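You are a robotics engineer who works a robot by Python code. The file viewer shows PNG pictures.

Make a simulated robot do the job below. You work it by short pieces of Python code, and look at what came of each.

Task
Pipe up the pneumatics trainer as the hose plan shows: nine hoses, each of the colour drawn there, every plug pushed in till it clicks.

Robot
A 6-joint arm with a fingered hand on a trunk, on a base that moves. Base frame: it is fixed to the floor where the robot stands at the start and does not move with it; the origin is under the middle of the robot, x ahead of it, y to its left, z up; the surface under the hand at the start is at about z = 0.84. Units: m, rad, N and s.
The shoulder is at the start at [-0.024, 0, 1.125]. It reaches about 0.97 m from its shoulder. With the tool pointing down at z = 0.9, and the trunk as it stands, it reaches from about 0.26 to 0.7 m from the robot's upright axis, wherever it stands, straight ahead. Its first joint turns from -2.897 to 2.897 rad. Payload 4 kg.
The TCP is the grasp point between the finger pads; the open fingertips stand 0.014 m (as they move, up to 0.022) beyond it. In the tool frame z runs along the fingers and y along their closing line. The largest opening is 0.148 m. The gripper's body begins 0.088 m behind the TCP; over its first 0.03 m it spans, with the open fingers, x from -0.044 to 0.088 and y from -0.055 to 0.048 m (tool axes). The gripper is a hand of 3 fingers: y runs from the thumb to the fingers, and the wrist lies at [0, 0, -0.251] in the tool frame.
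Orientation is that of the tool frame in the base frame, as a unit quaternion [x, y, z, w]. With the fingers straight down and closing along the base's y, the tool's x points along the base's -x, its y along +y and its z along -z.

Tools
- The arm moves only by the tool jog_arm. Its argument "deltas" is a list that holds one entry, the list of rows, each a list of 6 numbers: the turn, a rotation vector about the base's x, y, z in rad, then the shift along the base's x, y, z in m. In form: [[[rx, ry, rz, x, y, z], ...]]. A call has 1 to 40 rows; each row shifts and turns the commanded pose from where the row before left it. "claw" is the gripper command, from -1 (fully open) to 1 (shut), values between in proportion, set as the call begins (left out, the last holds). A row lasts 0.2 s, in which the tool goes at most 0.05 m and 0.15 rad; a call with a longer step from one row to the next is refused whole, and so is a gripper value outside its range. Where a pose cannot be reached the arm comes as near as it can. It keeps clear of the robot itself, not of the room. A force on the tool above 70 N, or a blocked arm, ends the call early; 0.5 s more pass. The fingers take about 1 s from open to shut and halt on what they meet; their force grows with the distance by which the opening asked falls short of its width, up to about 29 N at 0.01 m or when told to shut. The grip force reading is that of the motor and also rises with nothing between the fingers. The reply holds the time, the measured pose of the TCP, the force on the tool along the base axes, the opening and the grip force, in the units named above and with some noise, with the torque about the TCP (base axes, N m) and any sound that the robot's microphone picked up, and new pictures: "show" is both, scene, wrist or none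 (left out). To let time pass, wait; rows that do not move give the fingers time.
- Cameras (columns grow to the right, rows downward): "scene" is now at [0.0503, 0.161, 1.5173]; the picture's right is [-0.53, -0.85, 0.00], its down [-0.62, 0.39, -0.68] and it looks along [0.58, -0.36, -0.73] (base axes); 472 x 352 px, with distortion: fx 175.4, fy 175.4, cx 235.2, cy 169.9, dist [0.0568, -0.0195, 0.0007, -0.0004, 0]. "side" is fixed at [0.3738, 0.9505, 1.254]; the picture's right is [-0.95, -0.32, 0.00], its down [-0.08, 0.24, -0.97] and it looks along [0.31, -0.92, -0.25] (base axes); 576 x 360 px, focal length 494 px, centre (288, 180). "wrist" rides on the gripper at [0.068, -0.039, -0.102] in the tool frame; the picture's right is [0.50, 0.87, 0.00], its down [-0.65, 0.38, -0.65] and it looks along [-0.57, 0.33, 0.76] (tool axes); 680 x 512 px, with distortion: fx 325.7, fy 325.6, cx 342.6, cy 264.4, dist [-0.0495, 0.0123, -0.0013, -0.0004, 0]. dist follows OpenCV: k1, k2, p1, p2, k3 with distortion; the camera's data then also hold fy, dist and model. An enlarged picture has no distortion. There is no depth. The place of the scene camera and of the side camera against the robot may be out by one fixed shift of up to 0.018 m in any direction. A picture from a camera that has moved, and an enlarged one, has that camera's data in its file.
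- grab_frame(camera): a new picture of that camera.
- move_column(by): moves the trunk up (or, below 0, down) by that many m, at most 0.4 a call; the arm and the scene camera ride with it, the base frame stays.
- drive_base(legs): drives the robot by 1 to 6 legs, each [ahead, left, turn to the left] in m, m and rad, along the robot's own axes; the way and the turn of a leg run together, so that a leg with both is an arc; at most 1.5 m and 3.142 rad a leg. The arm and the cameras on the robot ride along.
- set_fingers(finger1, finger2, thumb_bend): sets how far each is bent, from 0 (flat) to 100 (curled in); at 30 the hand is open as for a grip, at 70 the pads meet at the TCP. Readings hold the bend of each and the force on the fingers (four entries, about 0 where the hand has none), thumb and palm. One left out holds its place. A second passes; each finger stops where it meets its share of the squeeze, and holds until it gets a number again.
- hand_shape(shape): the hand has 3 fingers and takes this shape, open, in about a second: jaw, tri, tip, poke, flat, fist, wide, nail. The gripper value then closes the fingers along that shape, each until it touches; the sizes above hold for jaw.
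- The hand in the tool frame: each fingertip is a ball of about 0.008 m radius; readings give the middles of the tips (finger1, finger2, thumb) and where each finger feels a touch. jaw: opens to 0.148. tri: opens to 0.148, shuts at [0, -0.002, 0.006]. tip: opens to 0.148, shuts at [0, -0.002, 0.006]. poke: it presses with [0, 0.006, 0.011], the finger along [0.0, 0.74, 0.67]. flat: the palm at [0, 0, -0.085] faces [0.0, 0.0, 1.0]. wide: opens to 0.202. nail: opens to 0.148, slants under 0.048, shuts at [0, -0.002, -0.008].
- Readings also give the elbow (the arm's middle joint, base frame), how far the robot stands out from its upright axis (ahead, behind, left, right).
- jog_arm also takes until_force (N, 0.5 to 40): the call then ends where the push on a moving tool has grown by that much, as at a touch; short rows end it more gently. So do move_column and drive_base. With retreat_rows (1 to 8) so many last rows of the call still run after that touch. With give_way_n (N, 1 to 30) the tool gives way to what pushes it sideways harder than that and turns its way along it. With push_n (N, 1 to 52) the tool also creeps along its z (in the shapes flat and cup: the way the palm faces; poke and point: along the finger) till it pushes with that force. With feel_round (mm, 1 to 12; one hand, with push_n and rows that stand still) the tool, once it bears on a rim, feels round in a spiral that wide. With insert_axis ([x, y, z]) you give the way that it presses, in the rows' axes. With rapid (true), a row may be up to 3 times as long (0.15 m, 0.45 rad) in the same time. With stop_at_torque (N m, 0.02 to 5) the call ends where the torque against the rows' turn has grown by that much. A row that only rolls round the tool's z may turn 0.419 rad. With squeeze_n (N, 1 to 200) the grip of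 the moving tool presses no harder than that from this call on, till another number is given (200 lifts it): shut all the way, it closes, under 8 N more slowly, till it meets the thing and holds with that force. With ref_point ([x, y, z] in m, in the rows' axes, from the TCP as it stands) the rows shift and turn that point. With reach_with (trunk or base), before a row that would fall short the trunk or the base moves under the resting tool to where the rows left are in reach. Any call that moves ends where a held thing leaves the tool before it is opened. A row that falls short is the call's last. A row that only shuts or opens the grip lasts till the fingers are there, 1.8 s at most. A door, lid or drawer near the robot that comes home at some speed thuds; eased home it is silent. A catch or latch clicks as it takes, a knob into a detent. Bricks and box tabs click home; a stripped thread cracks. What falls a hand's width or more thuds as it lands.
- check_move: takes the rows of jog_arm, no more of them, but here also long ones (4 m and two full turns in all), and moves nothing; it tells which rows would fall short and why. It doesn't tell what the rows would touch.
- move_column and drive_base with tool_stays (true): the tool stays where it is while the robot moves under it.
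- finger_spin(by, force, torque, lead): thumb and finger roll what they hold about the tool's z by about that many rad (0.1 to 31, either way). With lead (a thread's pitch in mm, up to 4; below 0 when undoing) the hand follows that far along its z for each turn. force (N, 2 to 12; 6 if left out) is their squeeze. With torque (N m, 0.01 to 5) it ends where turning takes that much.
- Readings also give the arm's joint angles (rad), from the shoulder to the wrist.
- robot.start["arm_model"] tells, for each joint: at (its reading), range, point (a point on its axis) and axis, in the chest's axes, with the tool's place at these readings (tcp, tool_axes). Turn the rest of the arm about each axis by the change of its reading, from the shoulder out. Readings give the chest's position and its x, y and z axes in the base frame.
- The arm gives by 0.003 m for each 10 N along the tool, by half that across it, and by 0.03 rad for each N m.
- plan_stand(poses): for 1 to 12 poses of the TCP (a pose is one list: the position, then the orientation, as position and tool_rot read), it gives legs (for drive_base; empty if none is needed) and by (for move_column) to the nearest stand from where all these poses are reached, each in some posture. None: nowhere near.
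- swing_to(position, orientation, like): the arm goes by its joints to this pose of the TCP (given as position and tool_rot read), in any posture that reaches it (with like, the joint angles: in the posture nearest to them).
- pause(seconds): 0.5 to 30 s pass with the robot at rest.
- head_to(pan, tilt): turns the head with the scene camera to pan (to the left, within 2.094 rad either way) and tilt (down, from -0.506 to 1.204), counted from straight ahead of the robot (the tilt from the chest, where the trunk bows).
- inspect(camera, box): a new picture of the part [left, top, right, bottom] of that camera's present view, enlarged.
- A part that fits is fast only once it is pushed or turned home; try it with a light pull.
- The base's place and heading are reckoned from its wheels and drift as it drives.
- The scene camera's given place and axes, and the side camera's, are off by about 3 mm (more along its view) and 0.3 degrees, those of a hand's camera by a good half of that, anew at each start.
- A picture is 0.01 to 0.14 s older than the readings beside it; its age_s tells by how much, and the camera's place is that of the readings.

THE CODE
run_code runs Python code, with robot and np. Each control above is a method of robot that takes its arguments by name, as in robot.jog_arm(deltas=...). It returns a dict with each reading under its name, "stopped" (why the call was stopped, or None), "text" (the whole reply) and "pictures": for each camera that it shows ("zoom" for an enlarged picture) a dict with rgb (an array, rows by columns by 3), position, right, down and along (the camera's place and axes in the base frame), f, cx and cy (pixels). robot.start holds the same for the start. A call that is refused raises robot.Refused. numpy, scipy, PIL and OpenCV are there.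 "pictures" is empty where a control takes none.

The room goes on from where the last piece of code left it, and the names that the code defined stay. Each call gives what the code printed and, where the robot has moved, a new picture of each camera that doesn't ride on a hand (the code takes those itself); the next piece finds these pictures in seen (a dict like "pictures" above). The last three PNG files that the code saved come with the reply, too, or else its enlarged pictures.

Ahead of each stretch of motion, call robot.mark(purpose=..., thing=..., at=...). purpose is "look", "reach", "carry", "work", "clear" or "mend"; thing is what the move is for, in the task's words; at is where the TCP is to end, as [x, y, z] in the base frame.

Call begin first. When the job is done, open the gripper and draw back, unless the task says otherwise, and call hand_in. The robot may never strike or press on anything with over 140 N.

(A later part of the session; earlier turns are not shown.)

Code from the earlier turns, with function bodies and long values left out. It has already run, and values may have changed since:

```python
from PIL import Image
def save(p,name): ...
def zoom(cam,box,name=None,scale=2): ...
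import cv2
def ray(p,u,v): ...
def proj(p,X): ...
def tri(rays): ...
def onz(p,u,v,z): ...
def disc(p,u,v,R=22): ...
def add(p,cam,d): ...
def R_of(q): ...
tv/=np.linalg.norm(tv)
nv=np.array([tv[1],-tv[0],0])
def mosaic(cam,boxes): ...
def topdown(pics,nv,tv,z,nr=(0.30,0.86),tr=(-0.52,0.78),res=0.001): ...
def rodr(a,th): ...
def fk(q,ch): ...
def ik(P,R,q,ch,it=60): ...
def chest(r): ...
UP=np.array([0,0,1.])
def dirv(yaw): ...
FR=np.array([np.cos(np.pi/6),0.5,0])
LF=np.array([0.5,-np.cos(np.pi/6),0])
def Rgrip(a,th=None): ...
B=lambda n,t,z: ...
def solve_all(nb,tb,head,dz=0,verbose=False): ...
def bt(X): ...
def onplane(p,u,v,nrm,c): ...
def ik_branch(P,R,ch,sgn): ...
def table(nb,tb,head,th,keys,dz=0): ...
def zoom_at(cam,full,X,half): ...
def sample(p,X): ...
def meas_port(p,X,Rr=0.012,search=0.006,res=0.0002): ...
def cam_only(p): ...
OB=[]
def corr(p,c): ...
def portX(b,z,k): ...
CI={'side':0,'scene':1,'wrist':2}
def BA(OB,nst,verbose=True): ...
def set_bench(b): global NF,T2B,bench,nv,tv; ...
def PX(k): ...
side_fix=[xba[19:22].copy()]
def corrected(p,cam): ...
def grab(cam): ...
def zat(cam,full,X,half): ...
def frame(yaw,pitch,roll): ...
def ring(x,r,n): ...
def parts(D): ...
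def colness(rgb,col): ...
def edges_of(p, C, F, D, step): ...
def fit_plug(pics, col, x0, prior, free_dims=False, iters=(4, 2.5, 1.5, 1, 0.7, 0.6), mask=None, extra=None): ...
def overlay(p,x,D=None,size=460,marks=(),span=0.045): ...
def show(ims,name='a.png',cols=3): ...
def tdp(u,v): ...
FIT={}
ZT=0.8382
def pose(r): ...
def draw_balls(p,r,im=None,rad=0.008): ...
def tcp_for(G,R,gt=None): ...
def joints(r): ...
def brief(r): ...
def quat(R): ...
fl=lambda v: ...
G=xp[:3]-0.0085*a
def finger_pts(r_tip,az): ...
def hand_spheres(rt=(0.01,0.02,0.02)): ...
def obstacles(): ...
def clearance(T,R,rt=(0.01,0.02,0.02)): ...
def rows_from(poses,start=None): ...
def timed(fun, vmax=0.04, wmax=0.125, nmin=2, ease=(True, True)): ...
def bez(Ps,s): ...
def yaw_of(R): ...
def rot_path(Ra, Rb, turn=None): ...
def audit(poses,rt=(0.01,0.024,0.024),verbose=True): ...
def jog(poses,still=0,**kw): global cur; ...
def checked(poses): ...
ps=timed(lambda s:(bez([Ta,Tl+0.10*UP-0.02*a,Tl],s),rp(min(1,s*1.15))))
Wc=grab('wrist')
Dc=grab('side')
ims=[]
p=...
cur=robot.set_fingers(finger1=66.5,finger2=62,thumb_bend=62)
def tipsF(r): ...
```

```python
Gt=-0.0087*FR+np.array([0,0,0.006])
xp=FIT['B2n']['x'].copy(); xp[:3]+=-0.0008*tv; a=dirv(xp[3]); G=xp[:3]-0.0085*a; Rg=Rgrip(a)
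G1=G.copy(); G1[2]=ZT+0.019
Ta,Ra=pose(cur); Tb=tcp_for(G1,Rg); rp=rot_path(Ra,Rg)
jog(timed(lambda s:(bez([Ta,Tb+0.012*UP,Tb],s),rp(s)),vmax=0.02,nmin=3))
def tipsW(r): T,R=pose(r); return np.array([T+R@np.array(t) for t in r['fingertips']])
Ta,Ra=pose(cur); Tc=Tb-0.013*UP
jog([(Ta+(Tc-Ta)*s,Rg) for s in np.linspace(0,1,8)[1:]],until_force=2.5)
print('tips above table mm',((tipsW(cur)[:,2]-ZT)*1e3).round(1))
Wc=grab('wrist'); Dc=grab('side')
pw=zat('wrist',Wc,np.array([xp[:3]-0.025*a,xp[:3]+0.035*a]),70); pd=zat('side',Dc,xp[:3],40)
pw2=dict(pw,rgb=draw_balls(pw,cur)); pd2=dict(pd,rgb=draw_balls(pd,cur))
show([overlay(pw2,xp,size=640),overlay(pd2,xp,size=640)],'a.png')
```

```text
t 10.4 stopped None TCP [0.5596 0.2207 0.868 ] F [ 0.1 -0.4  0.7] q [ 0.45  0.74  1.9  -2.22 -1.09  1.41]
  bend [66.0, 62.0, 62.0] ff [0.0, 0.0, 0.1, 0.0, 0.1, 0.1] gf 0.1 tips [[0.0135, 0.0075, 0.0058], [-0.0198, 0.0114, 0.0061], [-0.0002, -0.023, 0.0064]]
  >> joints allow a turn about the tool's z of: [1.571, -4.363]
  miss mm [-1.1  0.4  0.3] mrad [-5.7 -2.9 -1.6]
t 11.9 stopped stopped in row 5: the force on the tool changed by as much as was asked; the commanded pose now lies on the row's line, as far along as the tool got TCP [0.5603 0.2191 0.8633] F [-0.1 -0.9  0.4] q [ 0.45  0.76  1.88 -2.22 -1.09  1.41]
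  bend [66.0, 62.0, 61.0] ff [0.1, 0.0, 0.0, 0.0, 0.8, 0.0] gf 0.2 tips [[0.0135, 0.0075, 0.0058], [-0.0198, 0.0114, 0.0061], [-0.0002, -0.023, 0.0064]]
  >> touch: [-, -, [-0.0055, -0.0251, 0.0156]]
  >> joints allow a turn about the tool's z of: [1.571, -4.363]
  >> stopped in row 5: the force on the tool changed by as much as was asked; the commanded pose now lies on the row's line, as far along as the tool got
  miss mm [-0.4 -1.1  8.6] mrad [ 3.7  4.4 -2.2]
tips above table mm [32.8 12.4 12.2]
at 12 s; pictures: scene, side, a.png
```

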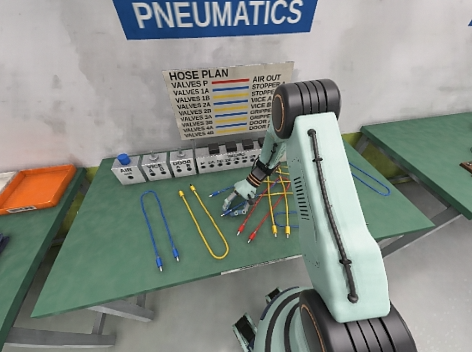

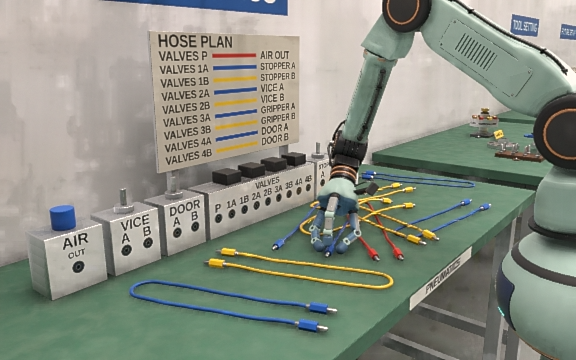

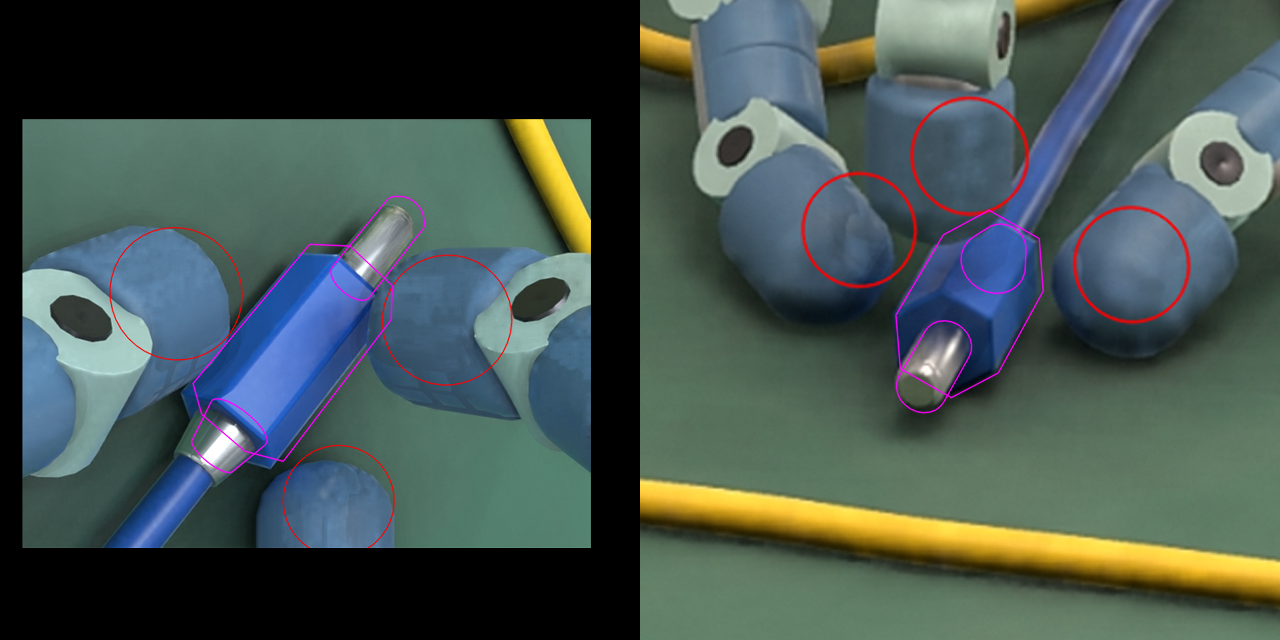

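```python
T,R=pose(cur); print('touch z',(T+R@np.array([-0.0055,-0.0251,0.0156]))[2])
cur=robot.set_fingers(finger2=70,thumb_bend=70); brief(cur); print(tipsF(cur).round(1)); print('tips above table mm',((tipsW(cur)[:,2]-ZT)*1e3).round(1))
def look_grip(x,col,name='a.png',side=True):
    Wc=grab('wrist'); F=frame(*x[3:]); a=F[:,0]
    pw=zat('wrist',Wc,np.array([x[:3]-0.025*a,x[:3]+0.035*a]),70)
    f=fit_plug([pw],col,x,np.array([.003,.003,.001,.1,.03,.2])); y=f['x']
    print('plug',bt(y[:3]),np.degrees(y[3:]).round(1),f['n'],round(f['rms'],2))
    ims=[overlay(dict(pw,rgb=draw_balls(pw,cur)),y,size=640,span=0.035)]
    if side:
        pd=zat('side',grab('side'),x[:3],40); ims.append(overlay(pd,y,size=640,span=0.035))
    show(ims,name); return f,pw
f,pw=look_grip(xp,'b')
```

```text
touch z 0.840047816529748
t 13.2 stopped None TCP [0.5596 0.2204 0.8628] F [-0.3 -0.2 -0.3] q [ 0.45  0.76  1.89 -2.22 -1.09  1.4 ]
  bend [66.0, 62.0, 70.0] ff [0.0, 9.5, 0.1, 0.0, 9.9, 0.0] gf 9.6 tips [[0.0135, 0.0075, 0.0058], [-0.0141, 0.0138, 0.0109], [-0.0005, -0.0029, 0.0019]]
  >> mean force: [-0.05, -0.32, 0.27]
  >> touch: [-, [-0.0114, 0.0108, 0.0103], [-0.0051, -0.0011, 0.0068]]
[[ 15.4   0.3   5.8]
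 [ -5.3 -19.   10.9]
 [ -1.9   2.3   1.9]]
tips above table mm [32.3 13.3 21.9]
plug [0.556  0.2256 0.8461] [111.3  -2.5 -19.3] [9] 0.43
at 15 s; pictures: scene, side, a.png
```

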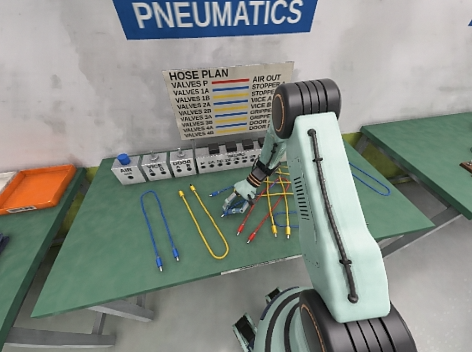

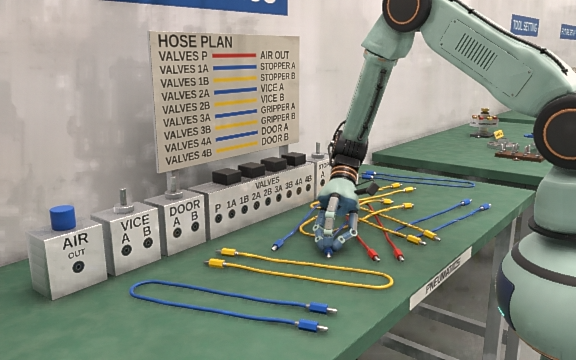

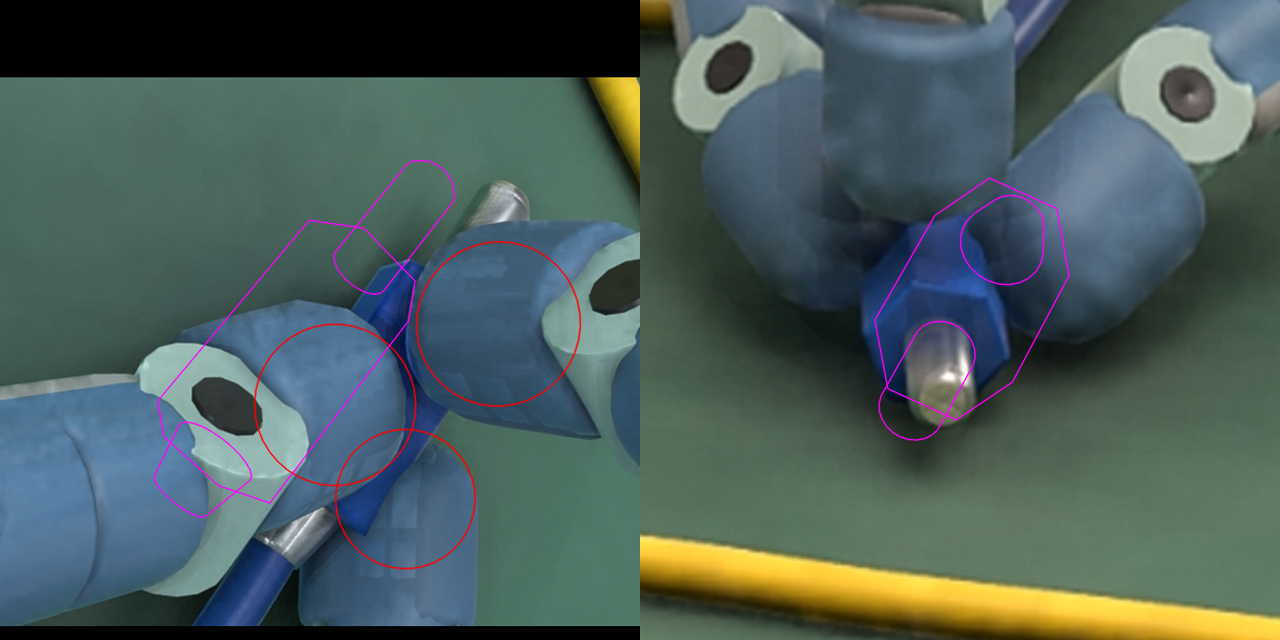

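```python
robot.mark(purpose='mend',thing='blue hose plug',at=fl(pose(cur)[0]))
cur=robot.set_fingers(thumb_bend=65); brief(cur); print(tipsF(cur).round(1)); print('tips above table mm',((tipsW(cur)[:,2]-ZT)*1e3).round(1))
x1=xp.copy(); x1[3]+=np.radians(12); x1[:3]+=-0.006*np.cross(UP,a)
f,pw=look_grip(x1,'b')
```

```text
t 15.9 stopped None TCP [0.5595 0.2203 0.8628] F [-0.   0.4 -0.4] q [ 0.45  0.76  1.89 -2.22 -1.09  1.4 ]
  bend [66.0, 68.0, 65.0] ff [0.0, 0.1, 0.1, 0.0, 0.1, 0.0] gf 0.1 tips [[0.0135, 0.0075, 0.0058], [-0.0056, 0.0105, 0.0077], [-0.0005, -0.0167, 0.006]]
  >> mean force: [0.23, -0.27, 0.02]
[[ 15.4   0.3   5.8]
 [  0.4 -11.9   7.7]
 [ -8.8  14.2   6. ]]
tips above table mm [32.3 19.7 14.1]
plug [0.5653 0.228  0.8462] [128.3  -2.2 -28.9] [44] 0.59
at 16 s; pictures: scene, side, a.png
```

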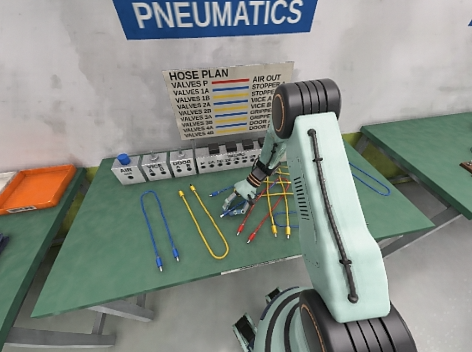

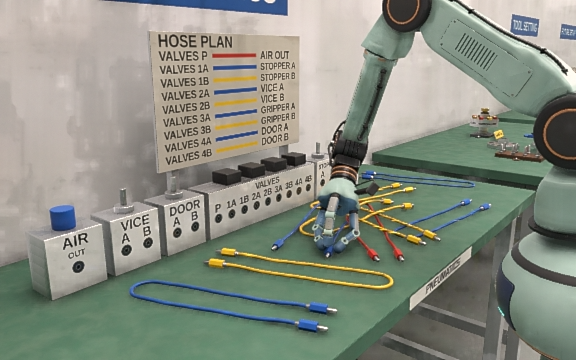

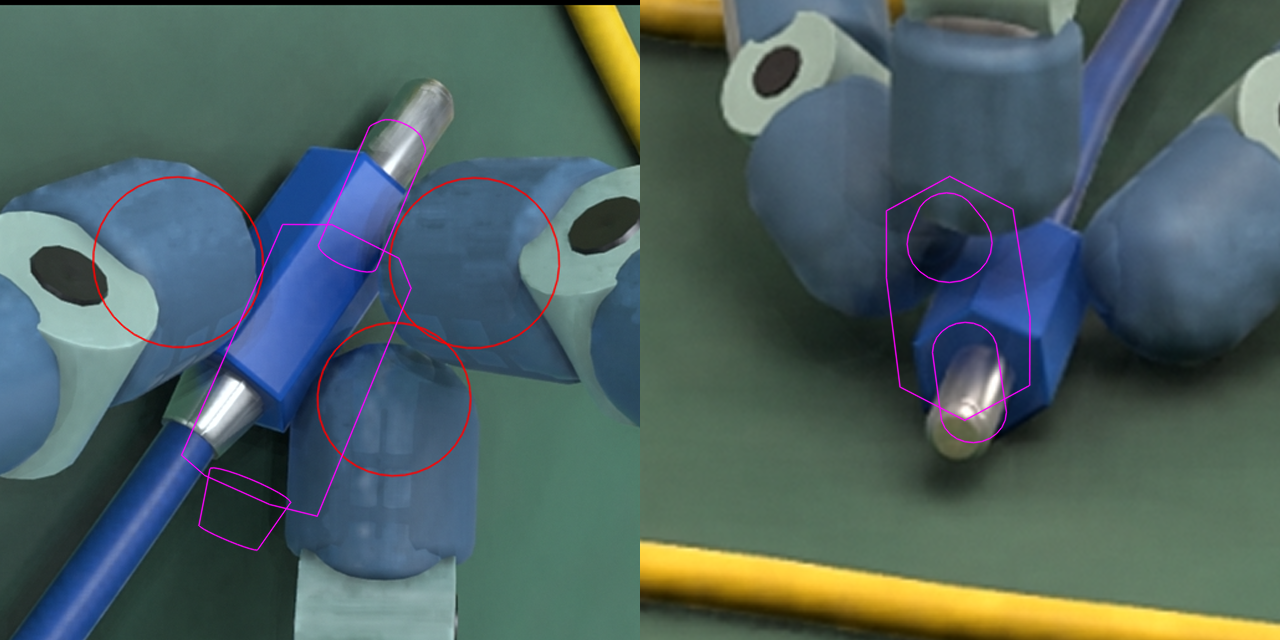

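```python
cur=robot.set_fingers(finger2=62); brief(cur); print(tipsF(cur).round(1)); print('tips above table mm',((tipsW(cur)[:,2]-ZT)*1e3).round(1))
x1=xp.copy(); x1[3]+=np.radians(2); x1[:3]+=0.002*a
f,pw=look_grip(x1,'b')
print(cur['text'])
```

```text
t 16.8 stopped None TCP [0.5595 0.2203 0.8628] F [ 0.2  0.1 -0.5] q [ 0.45  0.76  1.89 -2.22 -1.09  1.4 ]
  bend [66.0, 62.0, 65.0] ff [0.1, 0.0, 0.0, 0.0, 0.2, 0.1] gf 0.1 tips [[0.0135, 0.0075, 0.0058], [-0.0196, 0.0116, 0.0062], [-0.0005, -0.0167, 0.006]]
  >> mean force: [-0.07, 0.25, 0.06]
[[ 15.4   0.3   5.8]
 [-11.2 -19.8   6.2]
 [ -8.8  14.2   6. ]]
tips above table mm [32.3 12.1 14.1]
plug [0.557  0.2312 0.8455] [114.5  -1.9 -18.8] [84] 0.2
clock: 16.8
position: [0.6013, 0.0089, 0.8628]
tool_rot: [0.454, 0.792, 0.353, -0.207]
wrist_force: [0.2, 0.0, -0.5]
mean force: [-0.07, 0.25, 0.06]
moment: [-0.01, 0.0, -0.02]
finger_gap: 0.0131
gripper_force: 0.1
shape: fingers
bend: [66.0, 62.0, 65.0]
finger forces: [0.1, 0.0, 0.0, 0.0, 0.2, 0.1]
fingertips: [[0.0135, 0.0075, 0.0058], [-0.0196, 0.0116, 0.0062], [-0.0005, -0.0167, 0.006]]
joint angles: [0.449, 0.757, 0.0, 1.887, -2.218, -1.093, 1.403]
elbow: [0.4657, -0.0927, 1.3343]
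trunk travel left (down, up): [-0.275, 0.042]
robot x, y, heading: [0.2023, 0.0297, 0.003]
stands out: [0.46, 0.278, 0.36, 0.272]
chest position: [0.1469, 0.0304, 1.1287]
chest axes: [[0.9912, 0.0006, -0.1322], [-0.0006, 1.0, 0.0], [0.1322, 0.0001, 0.9912]]
head pan, tilt: [-0.56, 0.817]
at 17 s; pictures: scene, side, a.png
```

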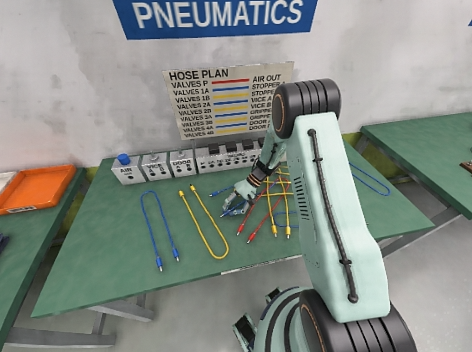

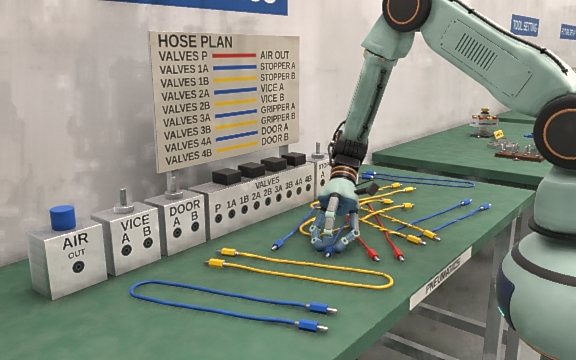

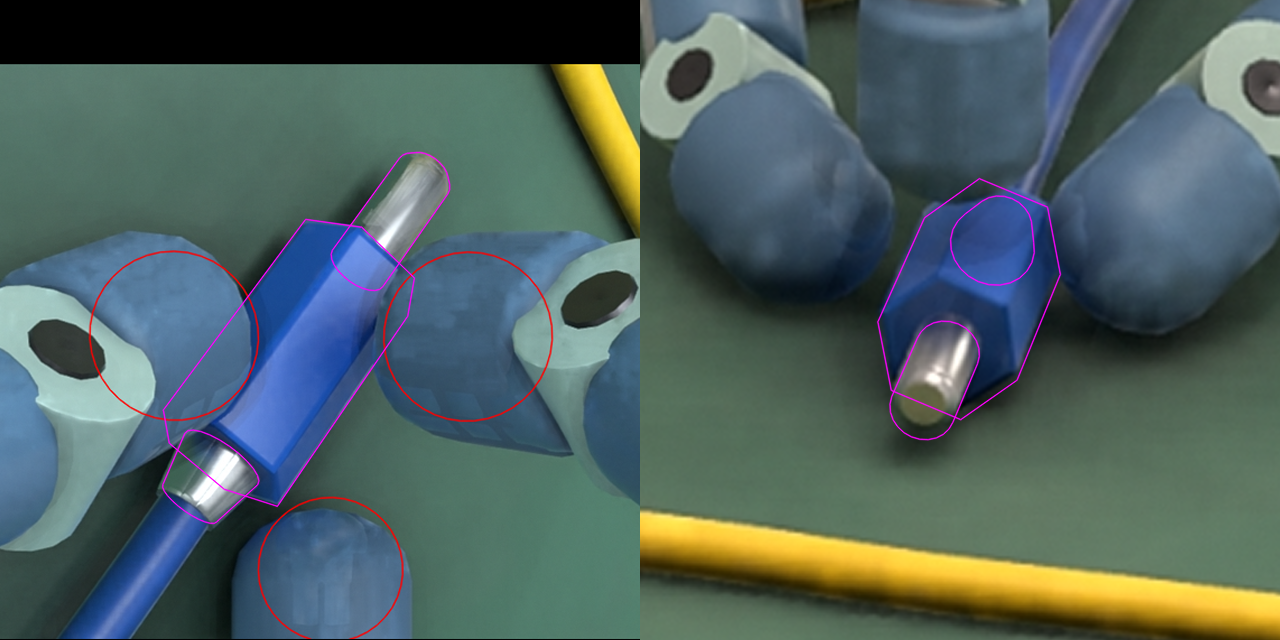

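```python
y=f['x']; Ta,Ra=pose(cur); Gnow=Ta+Ra@Gt; d=(y[:3]-0.0085*dirv(y[3]))-Gnow; d[2]=0; print('shift',d@a,d@np.cross(UP,a))
Tb=Ta+a*(d@a)-0.0016*UP
jog([(Ta+a*(d@a),Rg),(Tb,Rg)])
cur=robot.set_fingers(finger2=69); brief(cur); print(tipsF(cur).round(1)); print('tips above table mm',((tipsW(cur)[:,2]-ZT)*1e3).round(1))
f,pw=look_grip(y,'b')
```

```text
shift 0.0038840068419705347 -0.0021422388000400627
t 17.7 stopped None TCP [0.5596 0.2231 0.8618] F [-0.5  0.2  0.2] q [ 0.44  0.76  1.89 -2.21 -1.09  1.4 ]
  bend [66.0, 62.0, 65.0] ff [0.0, 0.5, 0.1, 0.1, 0.2, 0.1] gf 0.4 tips [[0.0135, 0.0075, 0.0058], [-0.0193, 0.0121, 0.0051], [-0.0005, -0.0167, 0.006]]
  >> touch: [-, [-0.0272, 0.0109, 0.0113], -]
  >> joints allow a turn about the tool's z of: [1.571, -4.363]
  miss mm [ 1.4 -0.8  0.6] mrad [ 3.7  4.4 -2.2]
t 19.0 stopped None TCP [0.5596 0.2231 0.8619] F [-0.5 -0.1  0.4] q [ 0.44  0.76  1.89 -2.21 -1.09  1.4 ]
  bend [66.0, 70.0, 64.0] ff [0.1, 3.5, 0.0, 0.0, 4.0, 0.0] gf 3.3 tips [[0.0135, 0.0075, 0.0058], [-0.0068, 0.0041, 0.0053], [0.0005, -0.018, 0.0062]]
  >> mean force: [0.05, -0.32, 0.82]
  >> touch: [-, [-0.0061, 0.0013, 0.0056], [-0.0019, -0.014, 0.007]]
[[15.4  0.3  5.8]
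 [-3.8 -7.   5.3]
 [-8.6 15.8  6.2]]
tips above table mm [31.4 17.3 13.2]
plug [0.5575 0.2304 0.8441] [118.   -2.1  -5.3] [65] 0.56
at 19 s; pictures: scene, side, a.png
```

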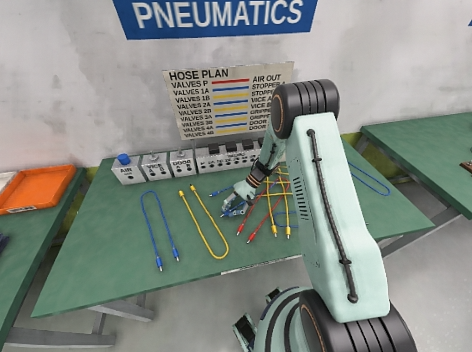

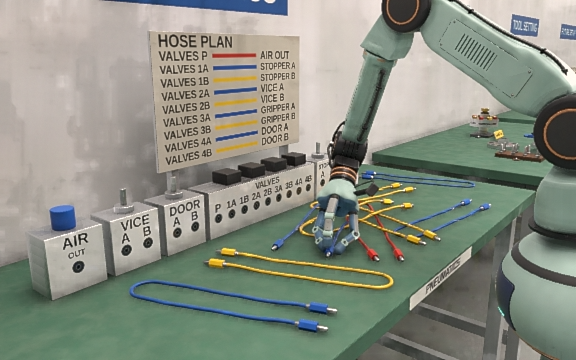

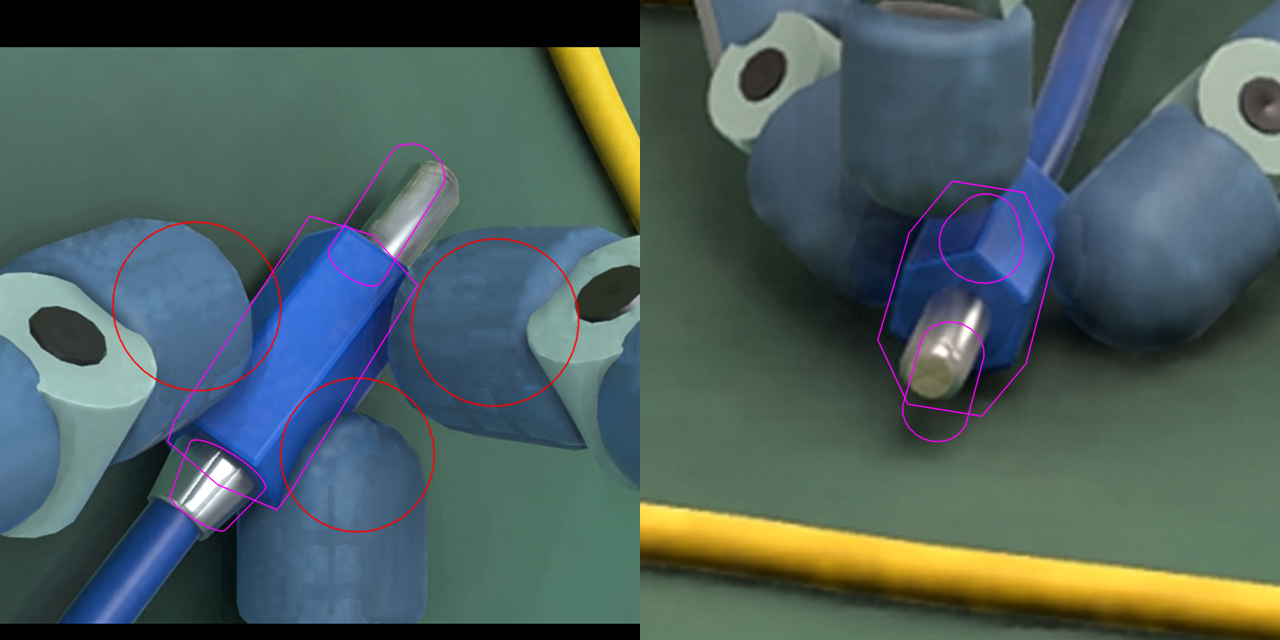

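```python
def touches(r):
    import re
    l=[l for l in r['text'].split('\n') if l.startswith('touch:')]
    if not l: return [None]*3
    return [None if t is None else np.array(t) for t in eval(l[0][6:].replace(' -,',' None,').replace('[-,','[None,').replace(' -]',' None]'))]
def tinfo(r):
    T,R=pose(r)
    for nm,t in zip(('f1','f2','th'),touches(r)):
        if t is not None: print('  touch',nm,(np.array([t@FR,t@LF,t[2]])*1e3).round(1),'h',round(((T+R@t)[2]-ZT)*1e3,1))
cur=robot.set_fingers(finger2=78,thumb_bend=67); brief(cur); print(tipsF(cur).round(1)); tinfo(cur)
def look2(x,col,name='a.png',sig=(.003,.003,.003,.1,.1,.3),side=True,scene=False):
    F=frame(*x[3:]); a=F[:,0]; pics=[zat('wrist',grab('wrist'),np.array([x[:3]-0.025*a,x[:3]+0.035*a]),70)]
    if side: pics.append(zat('side',grab('side'),x[:3],40))
    if scene: pics.append(zat('scene',grab('scene'),x[:3],36))
    f=fit_plug(pics,col,x,np.array(sig)); y=f['x']
    print('plug',bt(y[:3]),np.degrees(y[3:]).round(1),f['n'],round(f['rms'],2))
    show([overlay(p,y,size=560,span=0.035) for p in pics],name); return f,pics
y=f['x'].copy(); y[2]=0.849; y[5]=-0.3
f,pics=look2(y,'b')
```

```text
t 20.2 stopped None TCP [0.5596 0.223  0.8617] F [ 0.  -0.3  0.3] q [ 0.44  0.76  1.89 -2.21 -1.09  1.4 ]
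  bend [65.0, 73.0, 68.0] ff [2.2, 10.2, 0.1, 0.1, 8.9, 0.1] gf 10.7 tips [[0.0153, 0.008, 0.0061], [0.0005, 0.0076, 0.0022], [0.0001, -0.0114, 0.0063]]
  >> mean force: [-0.24, -0.56, 0.79]
  >> touch: [[0.0125, 0.0052, 0.0123], [0.0003, 0.0039, 0.0048], [0.0004, -0.0102, 0.0052]]
[[17.3  0.7  6.1]
 [ 4.2 -6.3  2.2]
 [-5.6  9.9  6.3]]
  touch f1 [13.4  1.7 12.3] h 25.3
  touch f2 [ 2.2 -3.2  4.8] h 21.9
  touch th [-4.8  9.   5.2] h 16.5
plug [0.5554 0.2288 0.8539] [121.5  -8.4  -4.8] [72, 46] 0.4
at 21 s; pictures: scene, side, a.png
```

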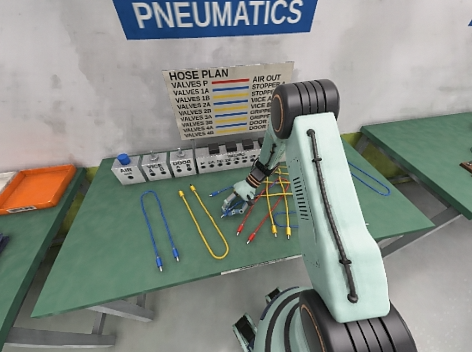

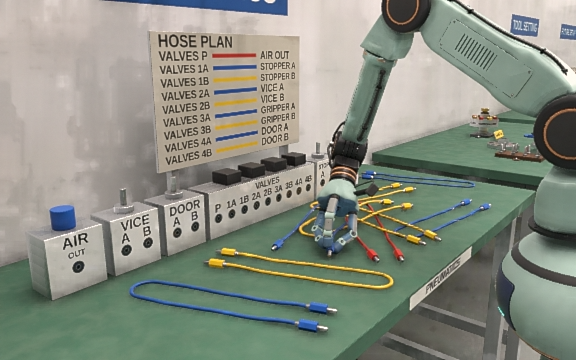

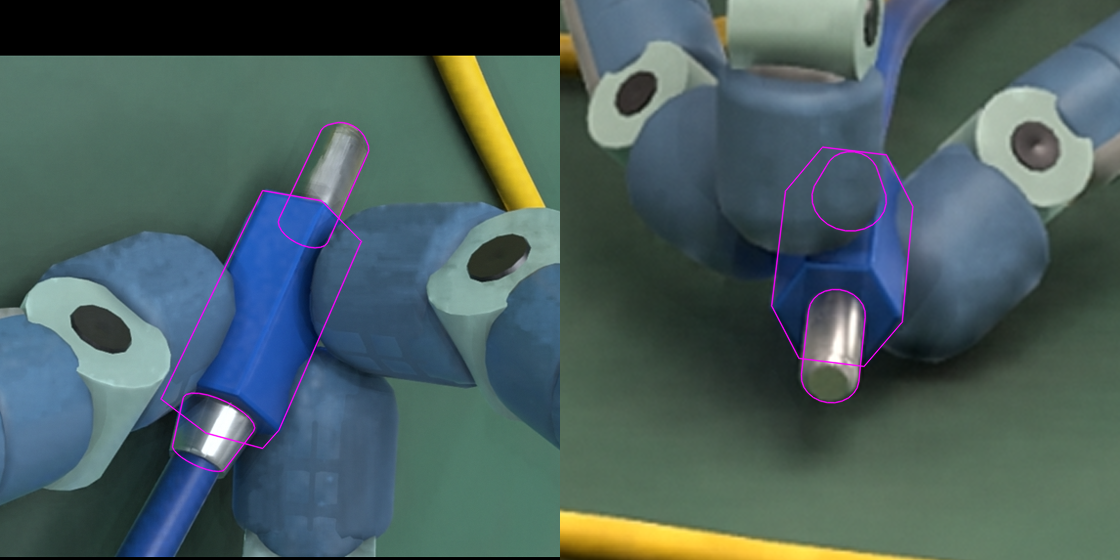

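```python
def in_tool(y,r=None):
    T,R=pose(r or cur); return R.T@(y[:3]-T),R.T@frame(*y[3:])
def from_tool(held,T,R):
    C=T+R@held[0]; F=R@held[1]; a=F[:,0]; yaw=np.arctan2(a@tv,a@nv); pit=np.arcsin(a[2]); F0=frame(yaw,pit,0)
    return np.r_[C,yaw,pit,np.arctan2(F[:,1]@F0[:,2],F[:,1]@F0[:,1])]
def minrot(a,b):
    v=np.cross(a,b); s=np.linalg.norm(v); return np.eye(3) if s<1e-9 else rodr(v/s,np.arctan2(s,a@b))
def port_pose(held,X,gap,R0=None):
    R0=Rgrip(nv) if R0 is None else R0; R=minrot(R0@held[1][:,0],nv)@R0
    return X-nv*(gap+0.030)-R@held[0],R
def held_info(held):
    c,F=held; print('held c',(np.array([c@FR,c@LF,c[2]])*1e3).round(1),'pitch-in-hand',round(np.degrees(np.arctan2(F[:,0]@FR,F[2,0])),1),'yaw',round(np.degrees(np.arcsin(F[:,0]@LF)),1))
    for nm,t,tp in zip(('f1','f2','th'),touches(cur),cur['fingertips']):
        if t is not None: print('  ',nm,'touch in plug',(F.T@(t-c)*1e3).round(1),'tip',(F.T@(np.array(tp)-c)*1e3).round(1))
def carry_path(held,X,gap=0.012,turn=None,h=0.13,via=None,vmax=0.04):
    Ta,Ra=pose(cur); Tb,Rb=port_pose(held,X,gap); Ca=Ta+Ra@held[0]; Cb=Tb+Rb@held[0]; rp=rot_path(Ra,Rb,turn)
    c1=Ca.copy(); c1[2]=ZT+h; c2=Cb-0.05*nv; c2[2]=ZT+h
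    ctrl=[Ca,c1]+([] if via is None else list(via))+[c2,Cb-0.03*nv+0.012*UP,Cb]
    def fun(s):
        u=np.clip((s-0.06)/0.76,0,1); R=rp(u*u*(3-2*u)); return bez(ctrl,s)-R@held[0],R
    return timed(fun,vmax=vmax)
held=in_tool(f['x']); held_info(held)
ps=carry_path(held,PX('1A')); au=audit(ps,(0.016,0.015,0.015)); checked(ps)
```

```text
held c [-1.3  1.8 10.4] pitch-in-hand 33.1 yaw 10.3
   f1 touch in plug [ 9.5 -3.  11. ] tip [ 6.3 -4.2 17.5]
   f2 touch in plug [-3.6 -5.1  5.4] tip [-5.2 -8.3  8.2]
   th touch in plug [-4.8  8.2  0.8] tip [-4.2  9.1 -0.4]
audit {'n': 21.0, 'err': 0.0, 'lim': 0.229, 'j5': 0.74, 'dq': 0.234, 'box': 0.026, 'table': 0.023} q_end [-0.11  0.71  1.98  0.83 -0.77  0.78]
check: every row is in reach | fingertips at the last pose, as now bent (base frame): [[0.814, -0.029, 0.899], [0.801, -0.029, 0.894], [0.808, -0.014, 0.881]]
at 24 s; pictures: scene, side
```

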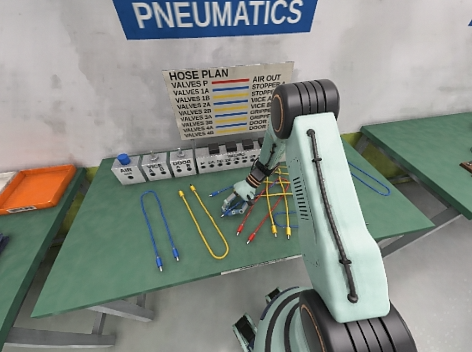

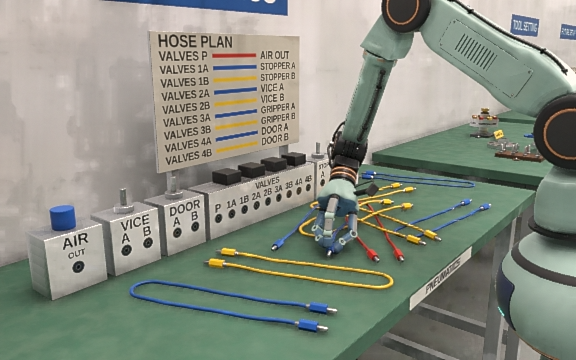

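```python
robot.mark(purpose='carry',thing='blue hose plug to VALVES 1A',at=fl(ps[-1][0]))
jog(ps); tinfo(cur)
def circ(X,r): t=np.linspace(0,2*np.pi,40); return X+r*(np.cos(t)[:,None]*tv+np.sin(t)[:,None]*UP)
def see_ports(full,ks,add=True,stand=1):
    out={}
    for k in ks:
        X=PX(k); uv=proj(full,X)[0]
        if (X-full['position'])@full['along']<0.05 or not(15<uv[0]<665 and 15<uv[1]<497): continue
        raw=zoom_at('wrist',full,circ(X,0.02),57); p=corrected(raw,'wrist'); m=meas_port(p,X,Rr=0.011,search=0.005)
        if m and m['n']>=36:
            out[k]=m['X']; print('   port',k,(bt(m['X']-X)*1e3).round(1)[1:],'r',round(m['r']*1e3,2),m['n'])
            if add: OB.append(('wrist',stand,k,cam_only(raw),m['uv']))
    return out
Wc=grab('wrist'); save(Wc,'b.png')
sp=see_ports(Wc,['DA','DB','P','1A','1B','2A','2B','3A','3B'])
f,pics=look2(from_tool(held,*pose(cur)),'b',scene=True)
```

```text
t 28.7 stopped None TCP [0.7573 0.261  0.8892] F [-0.2  0.3  0. ] q [-0.11  0.72  1.99  0.82 -0.76  0.78]
  bend [64.0, 79.0, 66.0] ff [0.0, 10.3, 0.0, 0.1, 8.8, 0.0] gf 8.9 tips [[0.015, 0.0088, 0.0073], [0.0107, 0.001, -0.0074], [0.0003, -0.0128, 0.0057]]
  >> touch: [-, [0.0076, 0.0, -0.0019], [0.0005, -0.0137, 0.0028]]
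  >> joints allow a turn about the tool's z of: [2.094, -3.665]
  miss mm [-1.4 -0.1 -0.6] mrad [-2.8  4.6  5.6]
  touch f2 [ 6.6  3.8 -1.9] h 57.6
  touch th [-6.4 12.1  2.8] h 44.2
   port P [-5.4 -3.6] r 11.3 72
   port 1A [-6.4 -3.6] r 11.35 72
plug [0.7669 0.2637 0.8852] [14.5 -6.2 -3.4] [46, 30, 0] 0.48
at 29 s; pictures: scene, side, b.png, a.png
```

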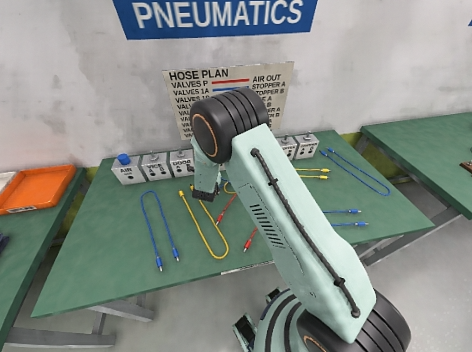

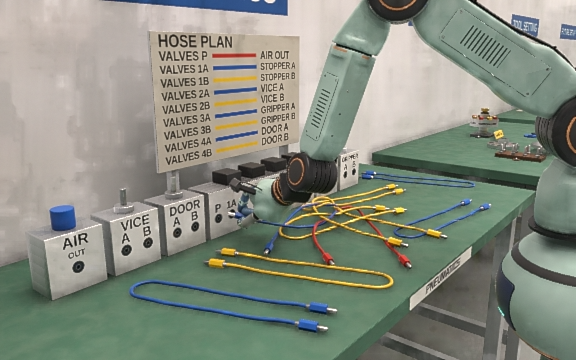

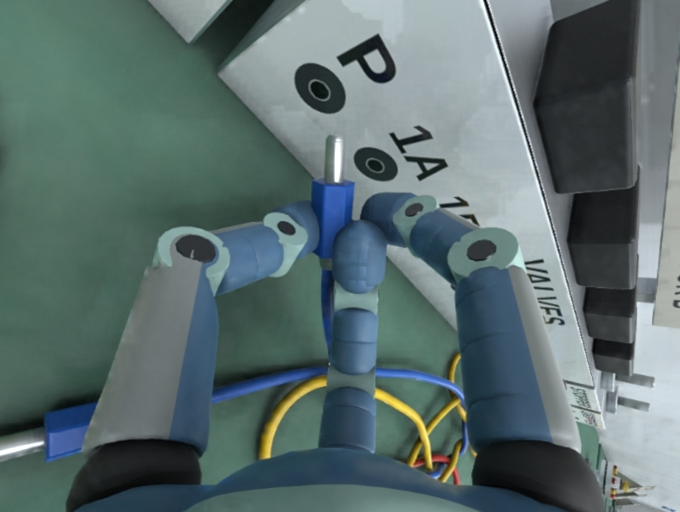

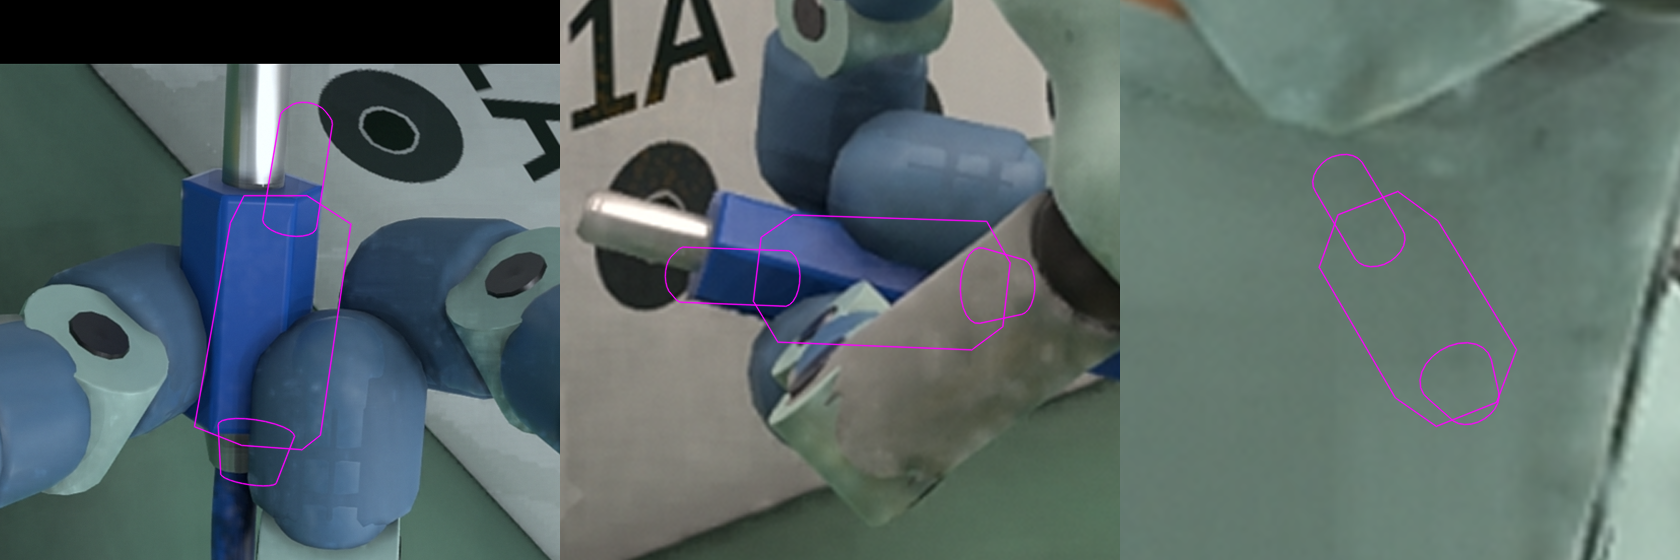

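```python
xba=BA(OB,2)
CC={c:xba[6*i:6*i+6] for c,i in CI.items()}; ZP=xba[18]; side_fix[0]=xba[19:22].copy(); set_bench(xba[22:25]); print(NF,T2B)
def multi_fit(pics,col,x,sig,starts,**kw):
    best=None
    for d in starts:
        f=fit_plug(pics,col,x+d,np.array(sig),**kw); sc=sum(f['n'])*(1-f['rms'])
        if best is None or sc>best[0]: best=(sc,f)
    return best[1]
Wc=grab('wrist'); Dc=grab('side'); T,R=pose(cur)
c0=T+R@(0.5*(touches(cur)[1]+touches(cur)[2])); a0=dirv(np.radians(32)); x=np.r_[c0+0.006*a0,np.radians(32),0,0]
pics=[zat('wrist',Wc,np.array([x[:3]-0.025*a0,x[:3]+0.035*a0]),70),zat('side',Dc,x[:3],40)]
f=multi_fit(pics,'b',x,(.004,.004,.004,.2,.2,.6),[np.array([0,0,0,dy,0,dr]) for dy in(-.15,0,.15) for dr in(0,.5)]); y=f['x']
print('plug',bt(y[:3]),np.degrees(y[3:]).round(1),f['n'],round(f['rms'],2))
show([overlay(p,y,size=640,span=0.035) for p in pics],'a.png')
held=in_tool(y); held_info(held)
```

```text
rms 0.1963917408797717
side [-4.8  6.4  6.  -3.1 -0.7  1.3] [3.8 4.9 2.5 3.5 2.9 4.1]
scene [-1.8  3.5 17.   8.6  0.3  3. ] [1.5 1.6 2.5 1.6 1.8 1.7]
wrist [-0.2 -2.2 -1.7 -0.4  2.   0.4] [1.1 1.1 2.1 0.8 1.8 1.8]
z 0.8825257228307275 0.002226714654495261 bench [[ 0.8035 -0.1602 -0.3614]
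 [ 0.8027 -0.16   -0.3607]] [0.0011 0.0008 0.0023]
0.8075770455845546 0.1335478024911203
plug [0.7662 0.2727 0.8878] [49.3 19.9 25. ] [72, 58] 0.32
held c [ 2.5 12.8  6.6] pitch-in-hand 68.1 yaw 54.2
   f2 touch in plug [-7.   4.2 10.2] tip [-5.9  9.1 14.2]
   th touch in plug [-6.2  4.5 -5.9] tip [-6.2  1.5 -6.2]
at 29 s; pictures: a.png
```

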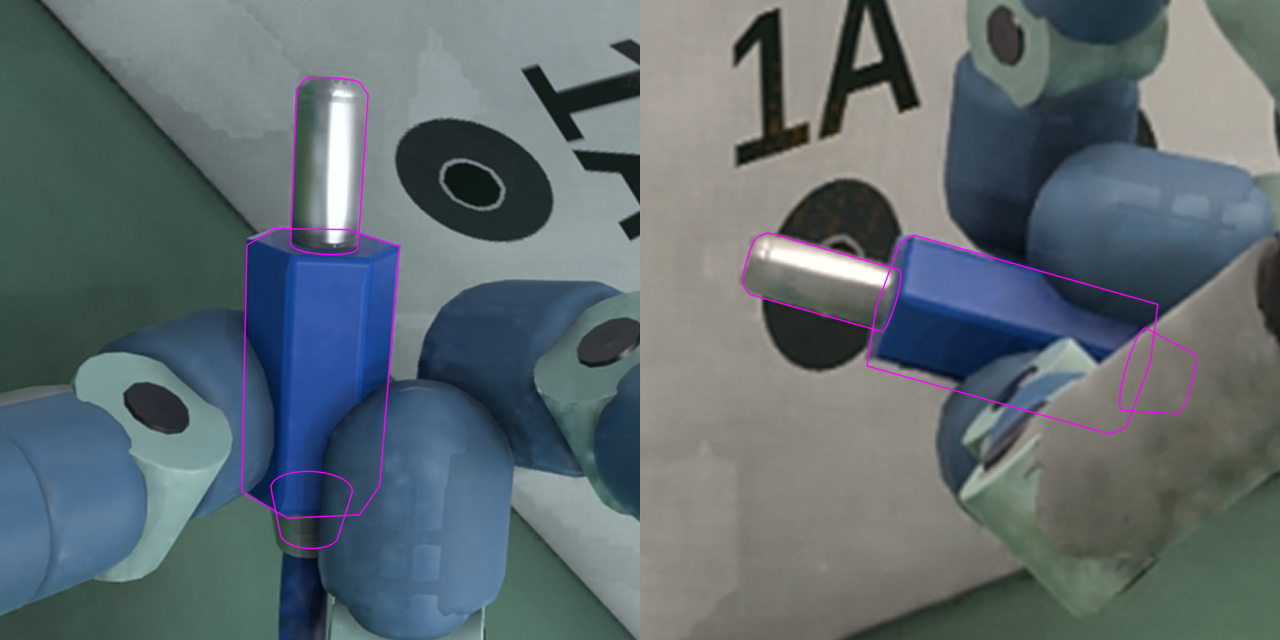

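```python
robot.mark(purpose='mend',thing='blue hose plug',at=fl(pose(cur)[0]))
cur=robot.set_fingers(finger2=71); brief(cur); tinfo(cur)
Wc=grab('wrist'); Dc=grab('side'); T,R=pose(cur); x=from_tool((np.array([-1.3,1.8,10.4])@np.array([FR,LF,[0,0,1]])*1e-3,held[1]),T,R)
pics=[zat('wrist',Wc,x[:3],90),zat('side',Dc,x[:3],40)]
show([cv2.resize(p['rgb'],(int(p['rgb'].shape[1]*512/p['rgb'].shape[0]),512)) for p in pics],'a.png')
```

```text
t 30.0 stopped None TCP [0.7573 0.2609 0.8895] F [0.6 1.2 0.3] q [-0.11  0.71  1.99  0.82 -0.76  0.78]
  bend [66.0, 71.0, 67.0] ff [0.0, 0.0, 0.0, 0.0, 0.0, 0.1] gf 0.1 tips [[0.0141, 0.008, 0.0064], [-0.002, 0.0042, 0.0044], [-0.0008, -0.0126, 0.0057]]
  >> mean force: [-0.18, -0.29, 0.0]
at 30 s; pictures: scene, side, a.png
```

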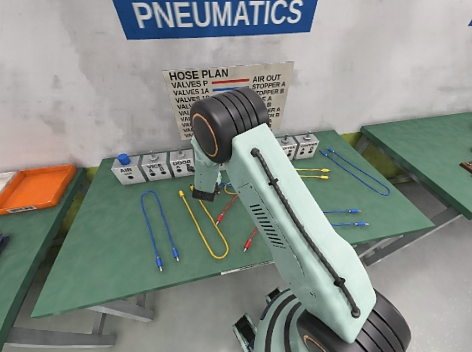

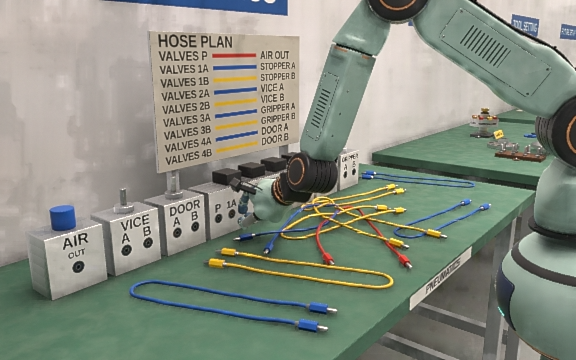

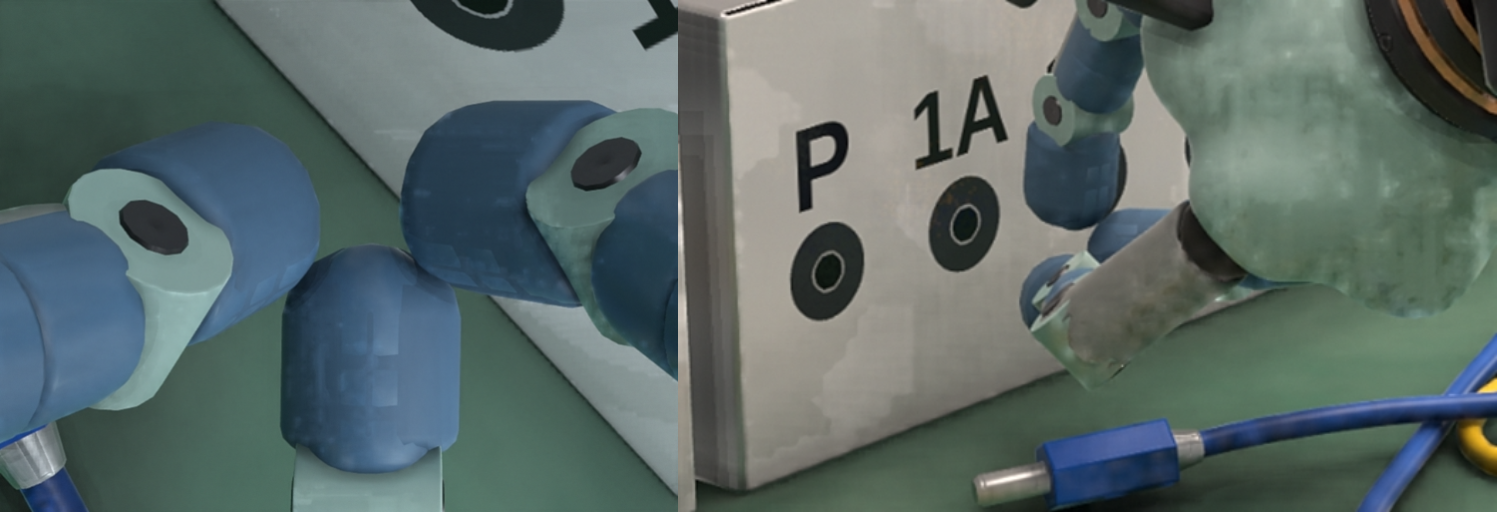

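```python
def guess_from(p,uv_rear,uv_tip,z=None):
    z=ZT+0.0072 if z is None else z; A=onz(p,*uv_rear,z); Bq=onz(p,*uv_tip,z); d=(Bq-A)/np.linalg.norm(Bq-A)
    print('  len',round(np.linalg.norm(Bq-A)*1e3,1)); return np.r_[(A+Bq)/2-0.005*d,np.arctan2(d@tv,d@nv),0,0]
sc=512/360
x=guess_from(pics[1],((1202-680)/sc,442/sc),((976-680)/sc,490/sc)); print(bt(x[:3]),np.degrees(x[3]))
save(Wc,'b.png')
a=dirv(x[3]); pics=[zat('wrist',Wc,np.array([x[:3]-0.025*a,x[:3]+0.035*a]),70),zat('side',Dc,x[:3],40)]
f=multi_fit(pics,'b',x,(.004,.004,.002,.2,.1,.6),[np.array([0,0,0,0,0,dr]) for dr in(0,.5)]); y=f['x']
print('plug',bt(y[:3]),np.degrees(y[3:]).round(1),f['n'],round(f['rms'],2))
show([overlay(p,y,size=560,span=0.04) for p in pics],'a.png')
td=topdown([zat('side',Dc,B(0.68,0.25,ZT),140),Dc],nv,tv,ZT+0.005); Image.fromarray(td).save('c.png')
```

```text
len 54.7
[0.747  0.2768 0.8454] 70.5809550217098
plug [0.7443 0.2802 0.8465] [62.1 -3.3 27.2] [69, 118] 0.36
at 30 s; pictures: b.png, a.png, c.png
```

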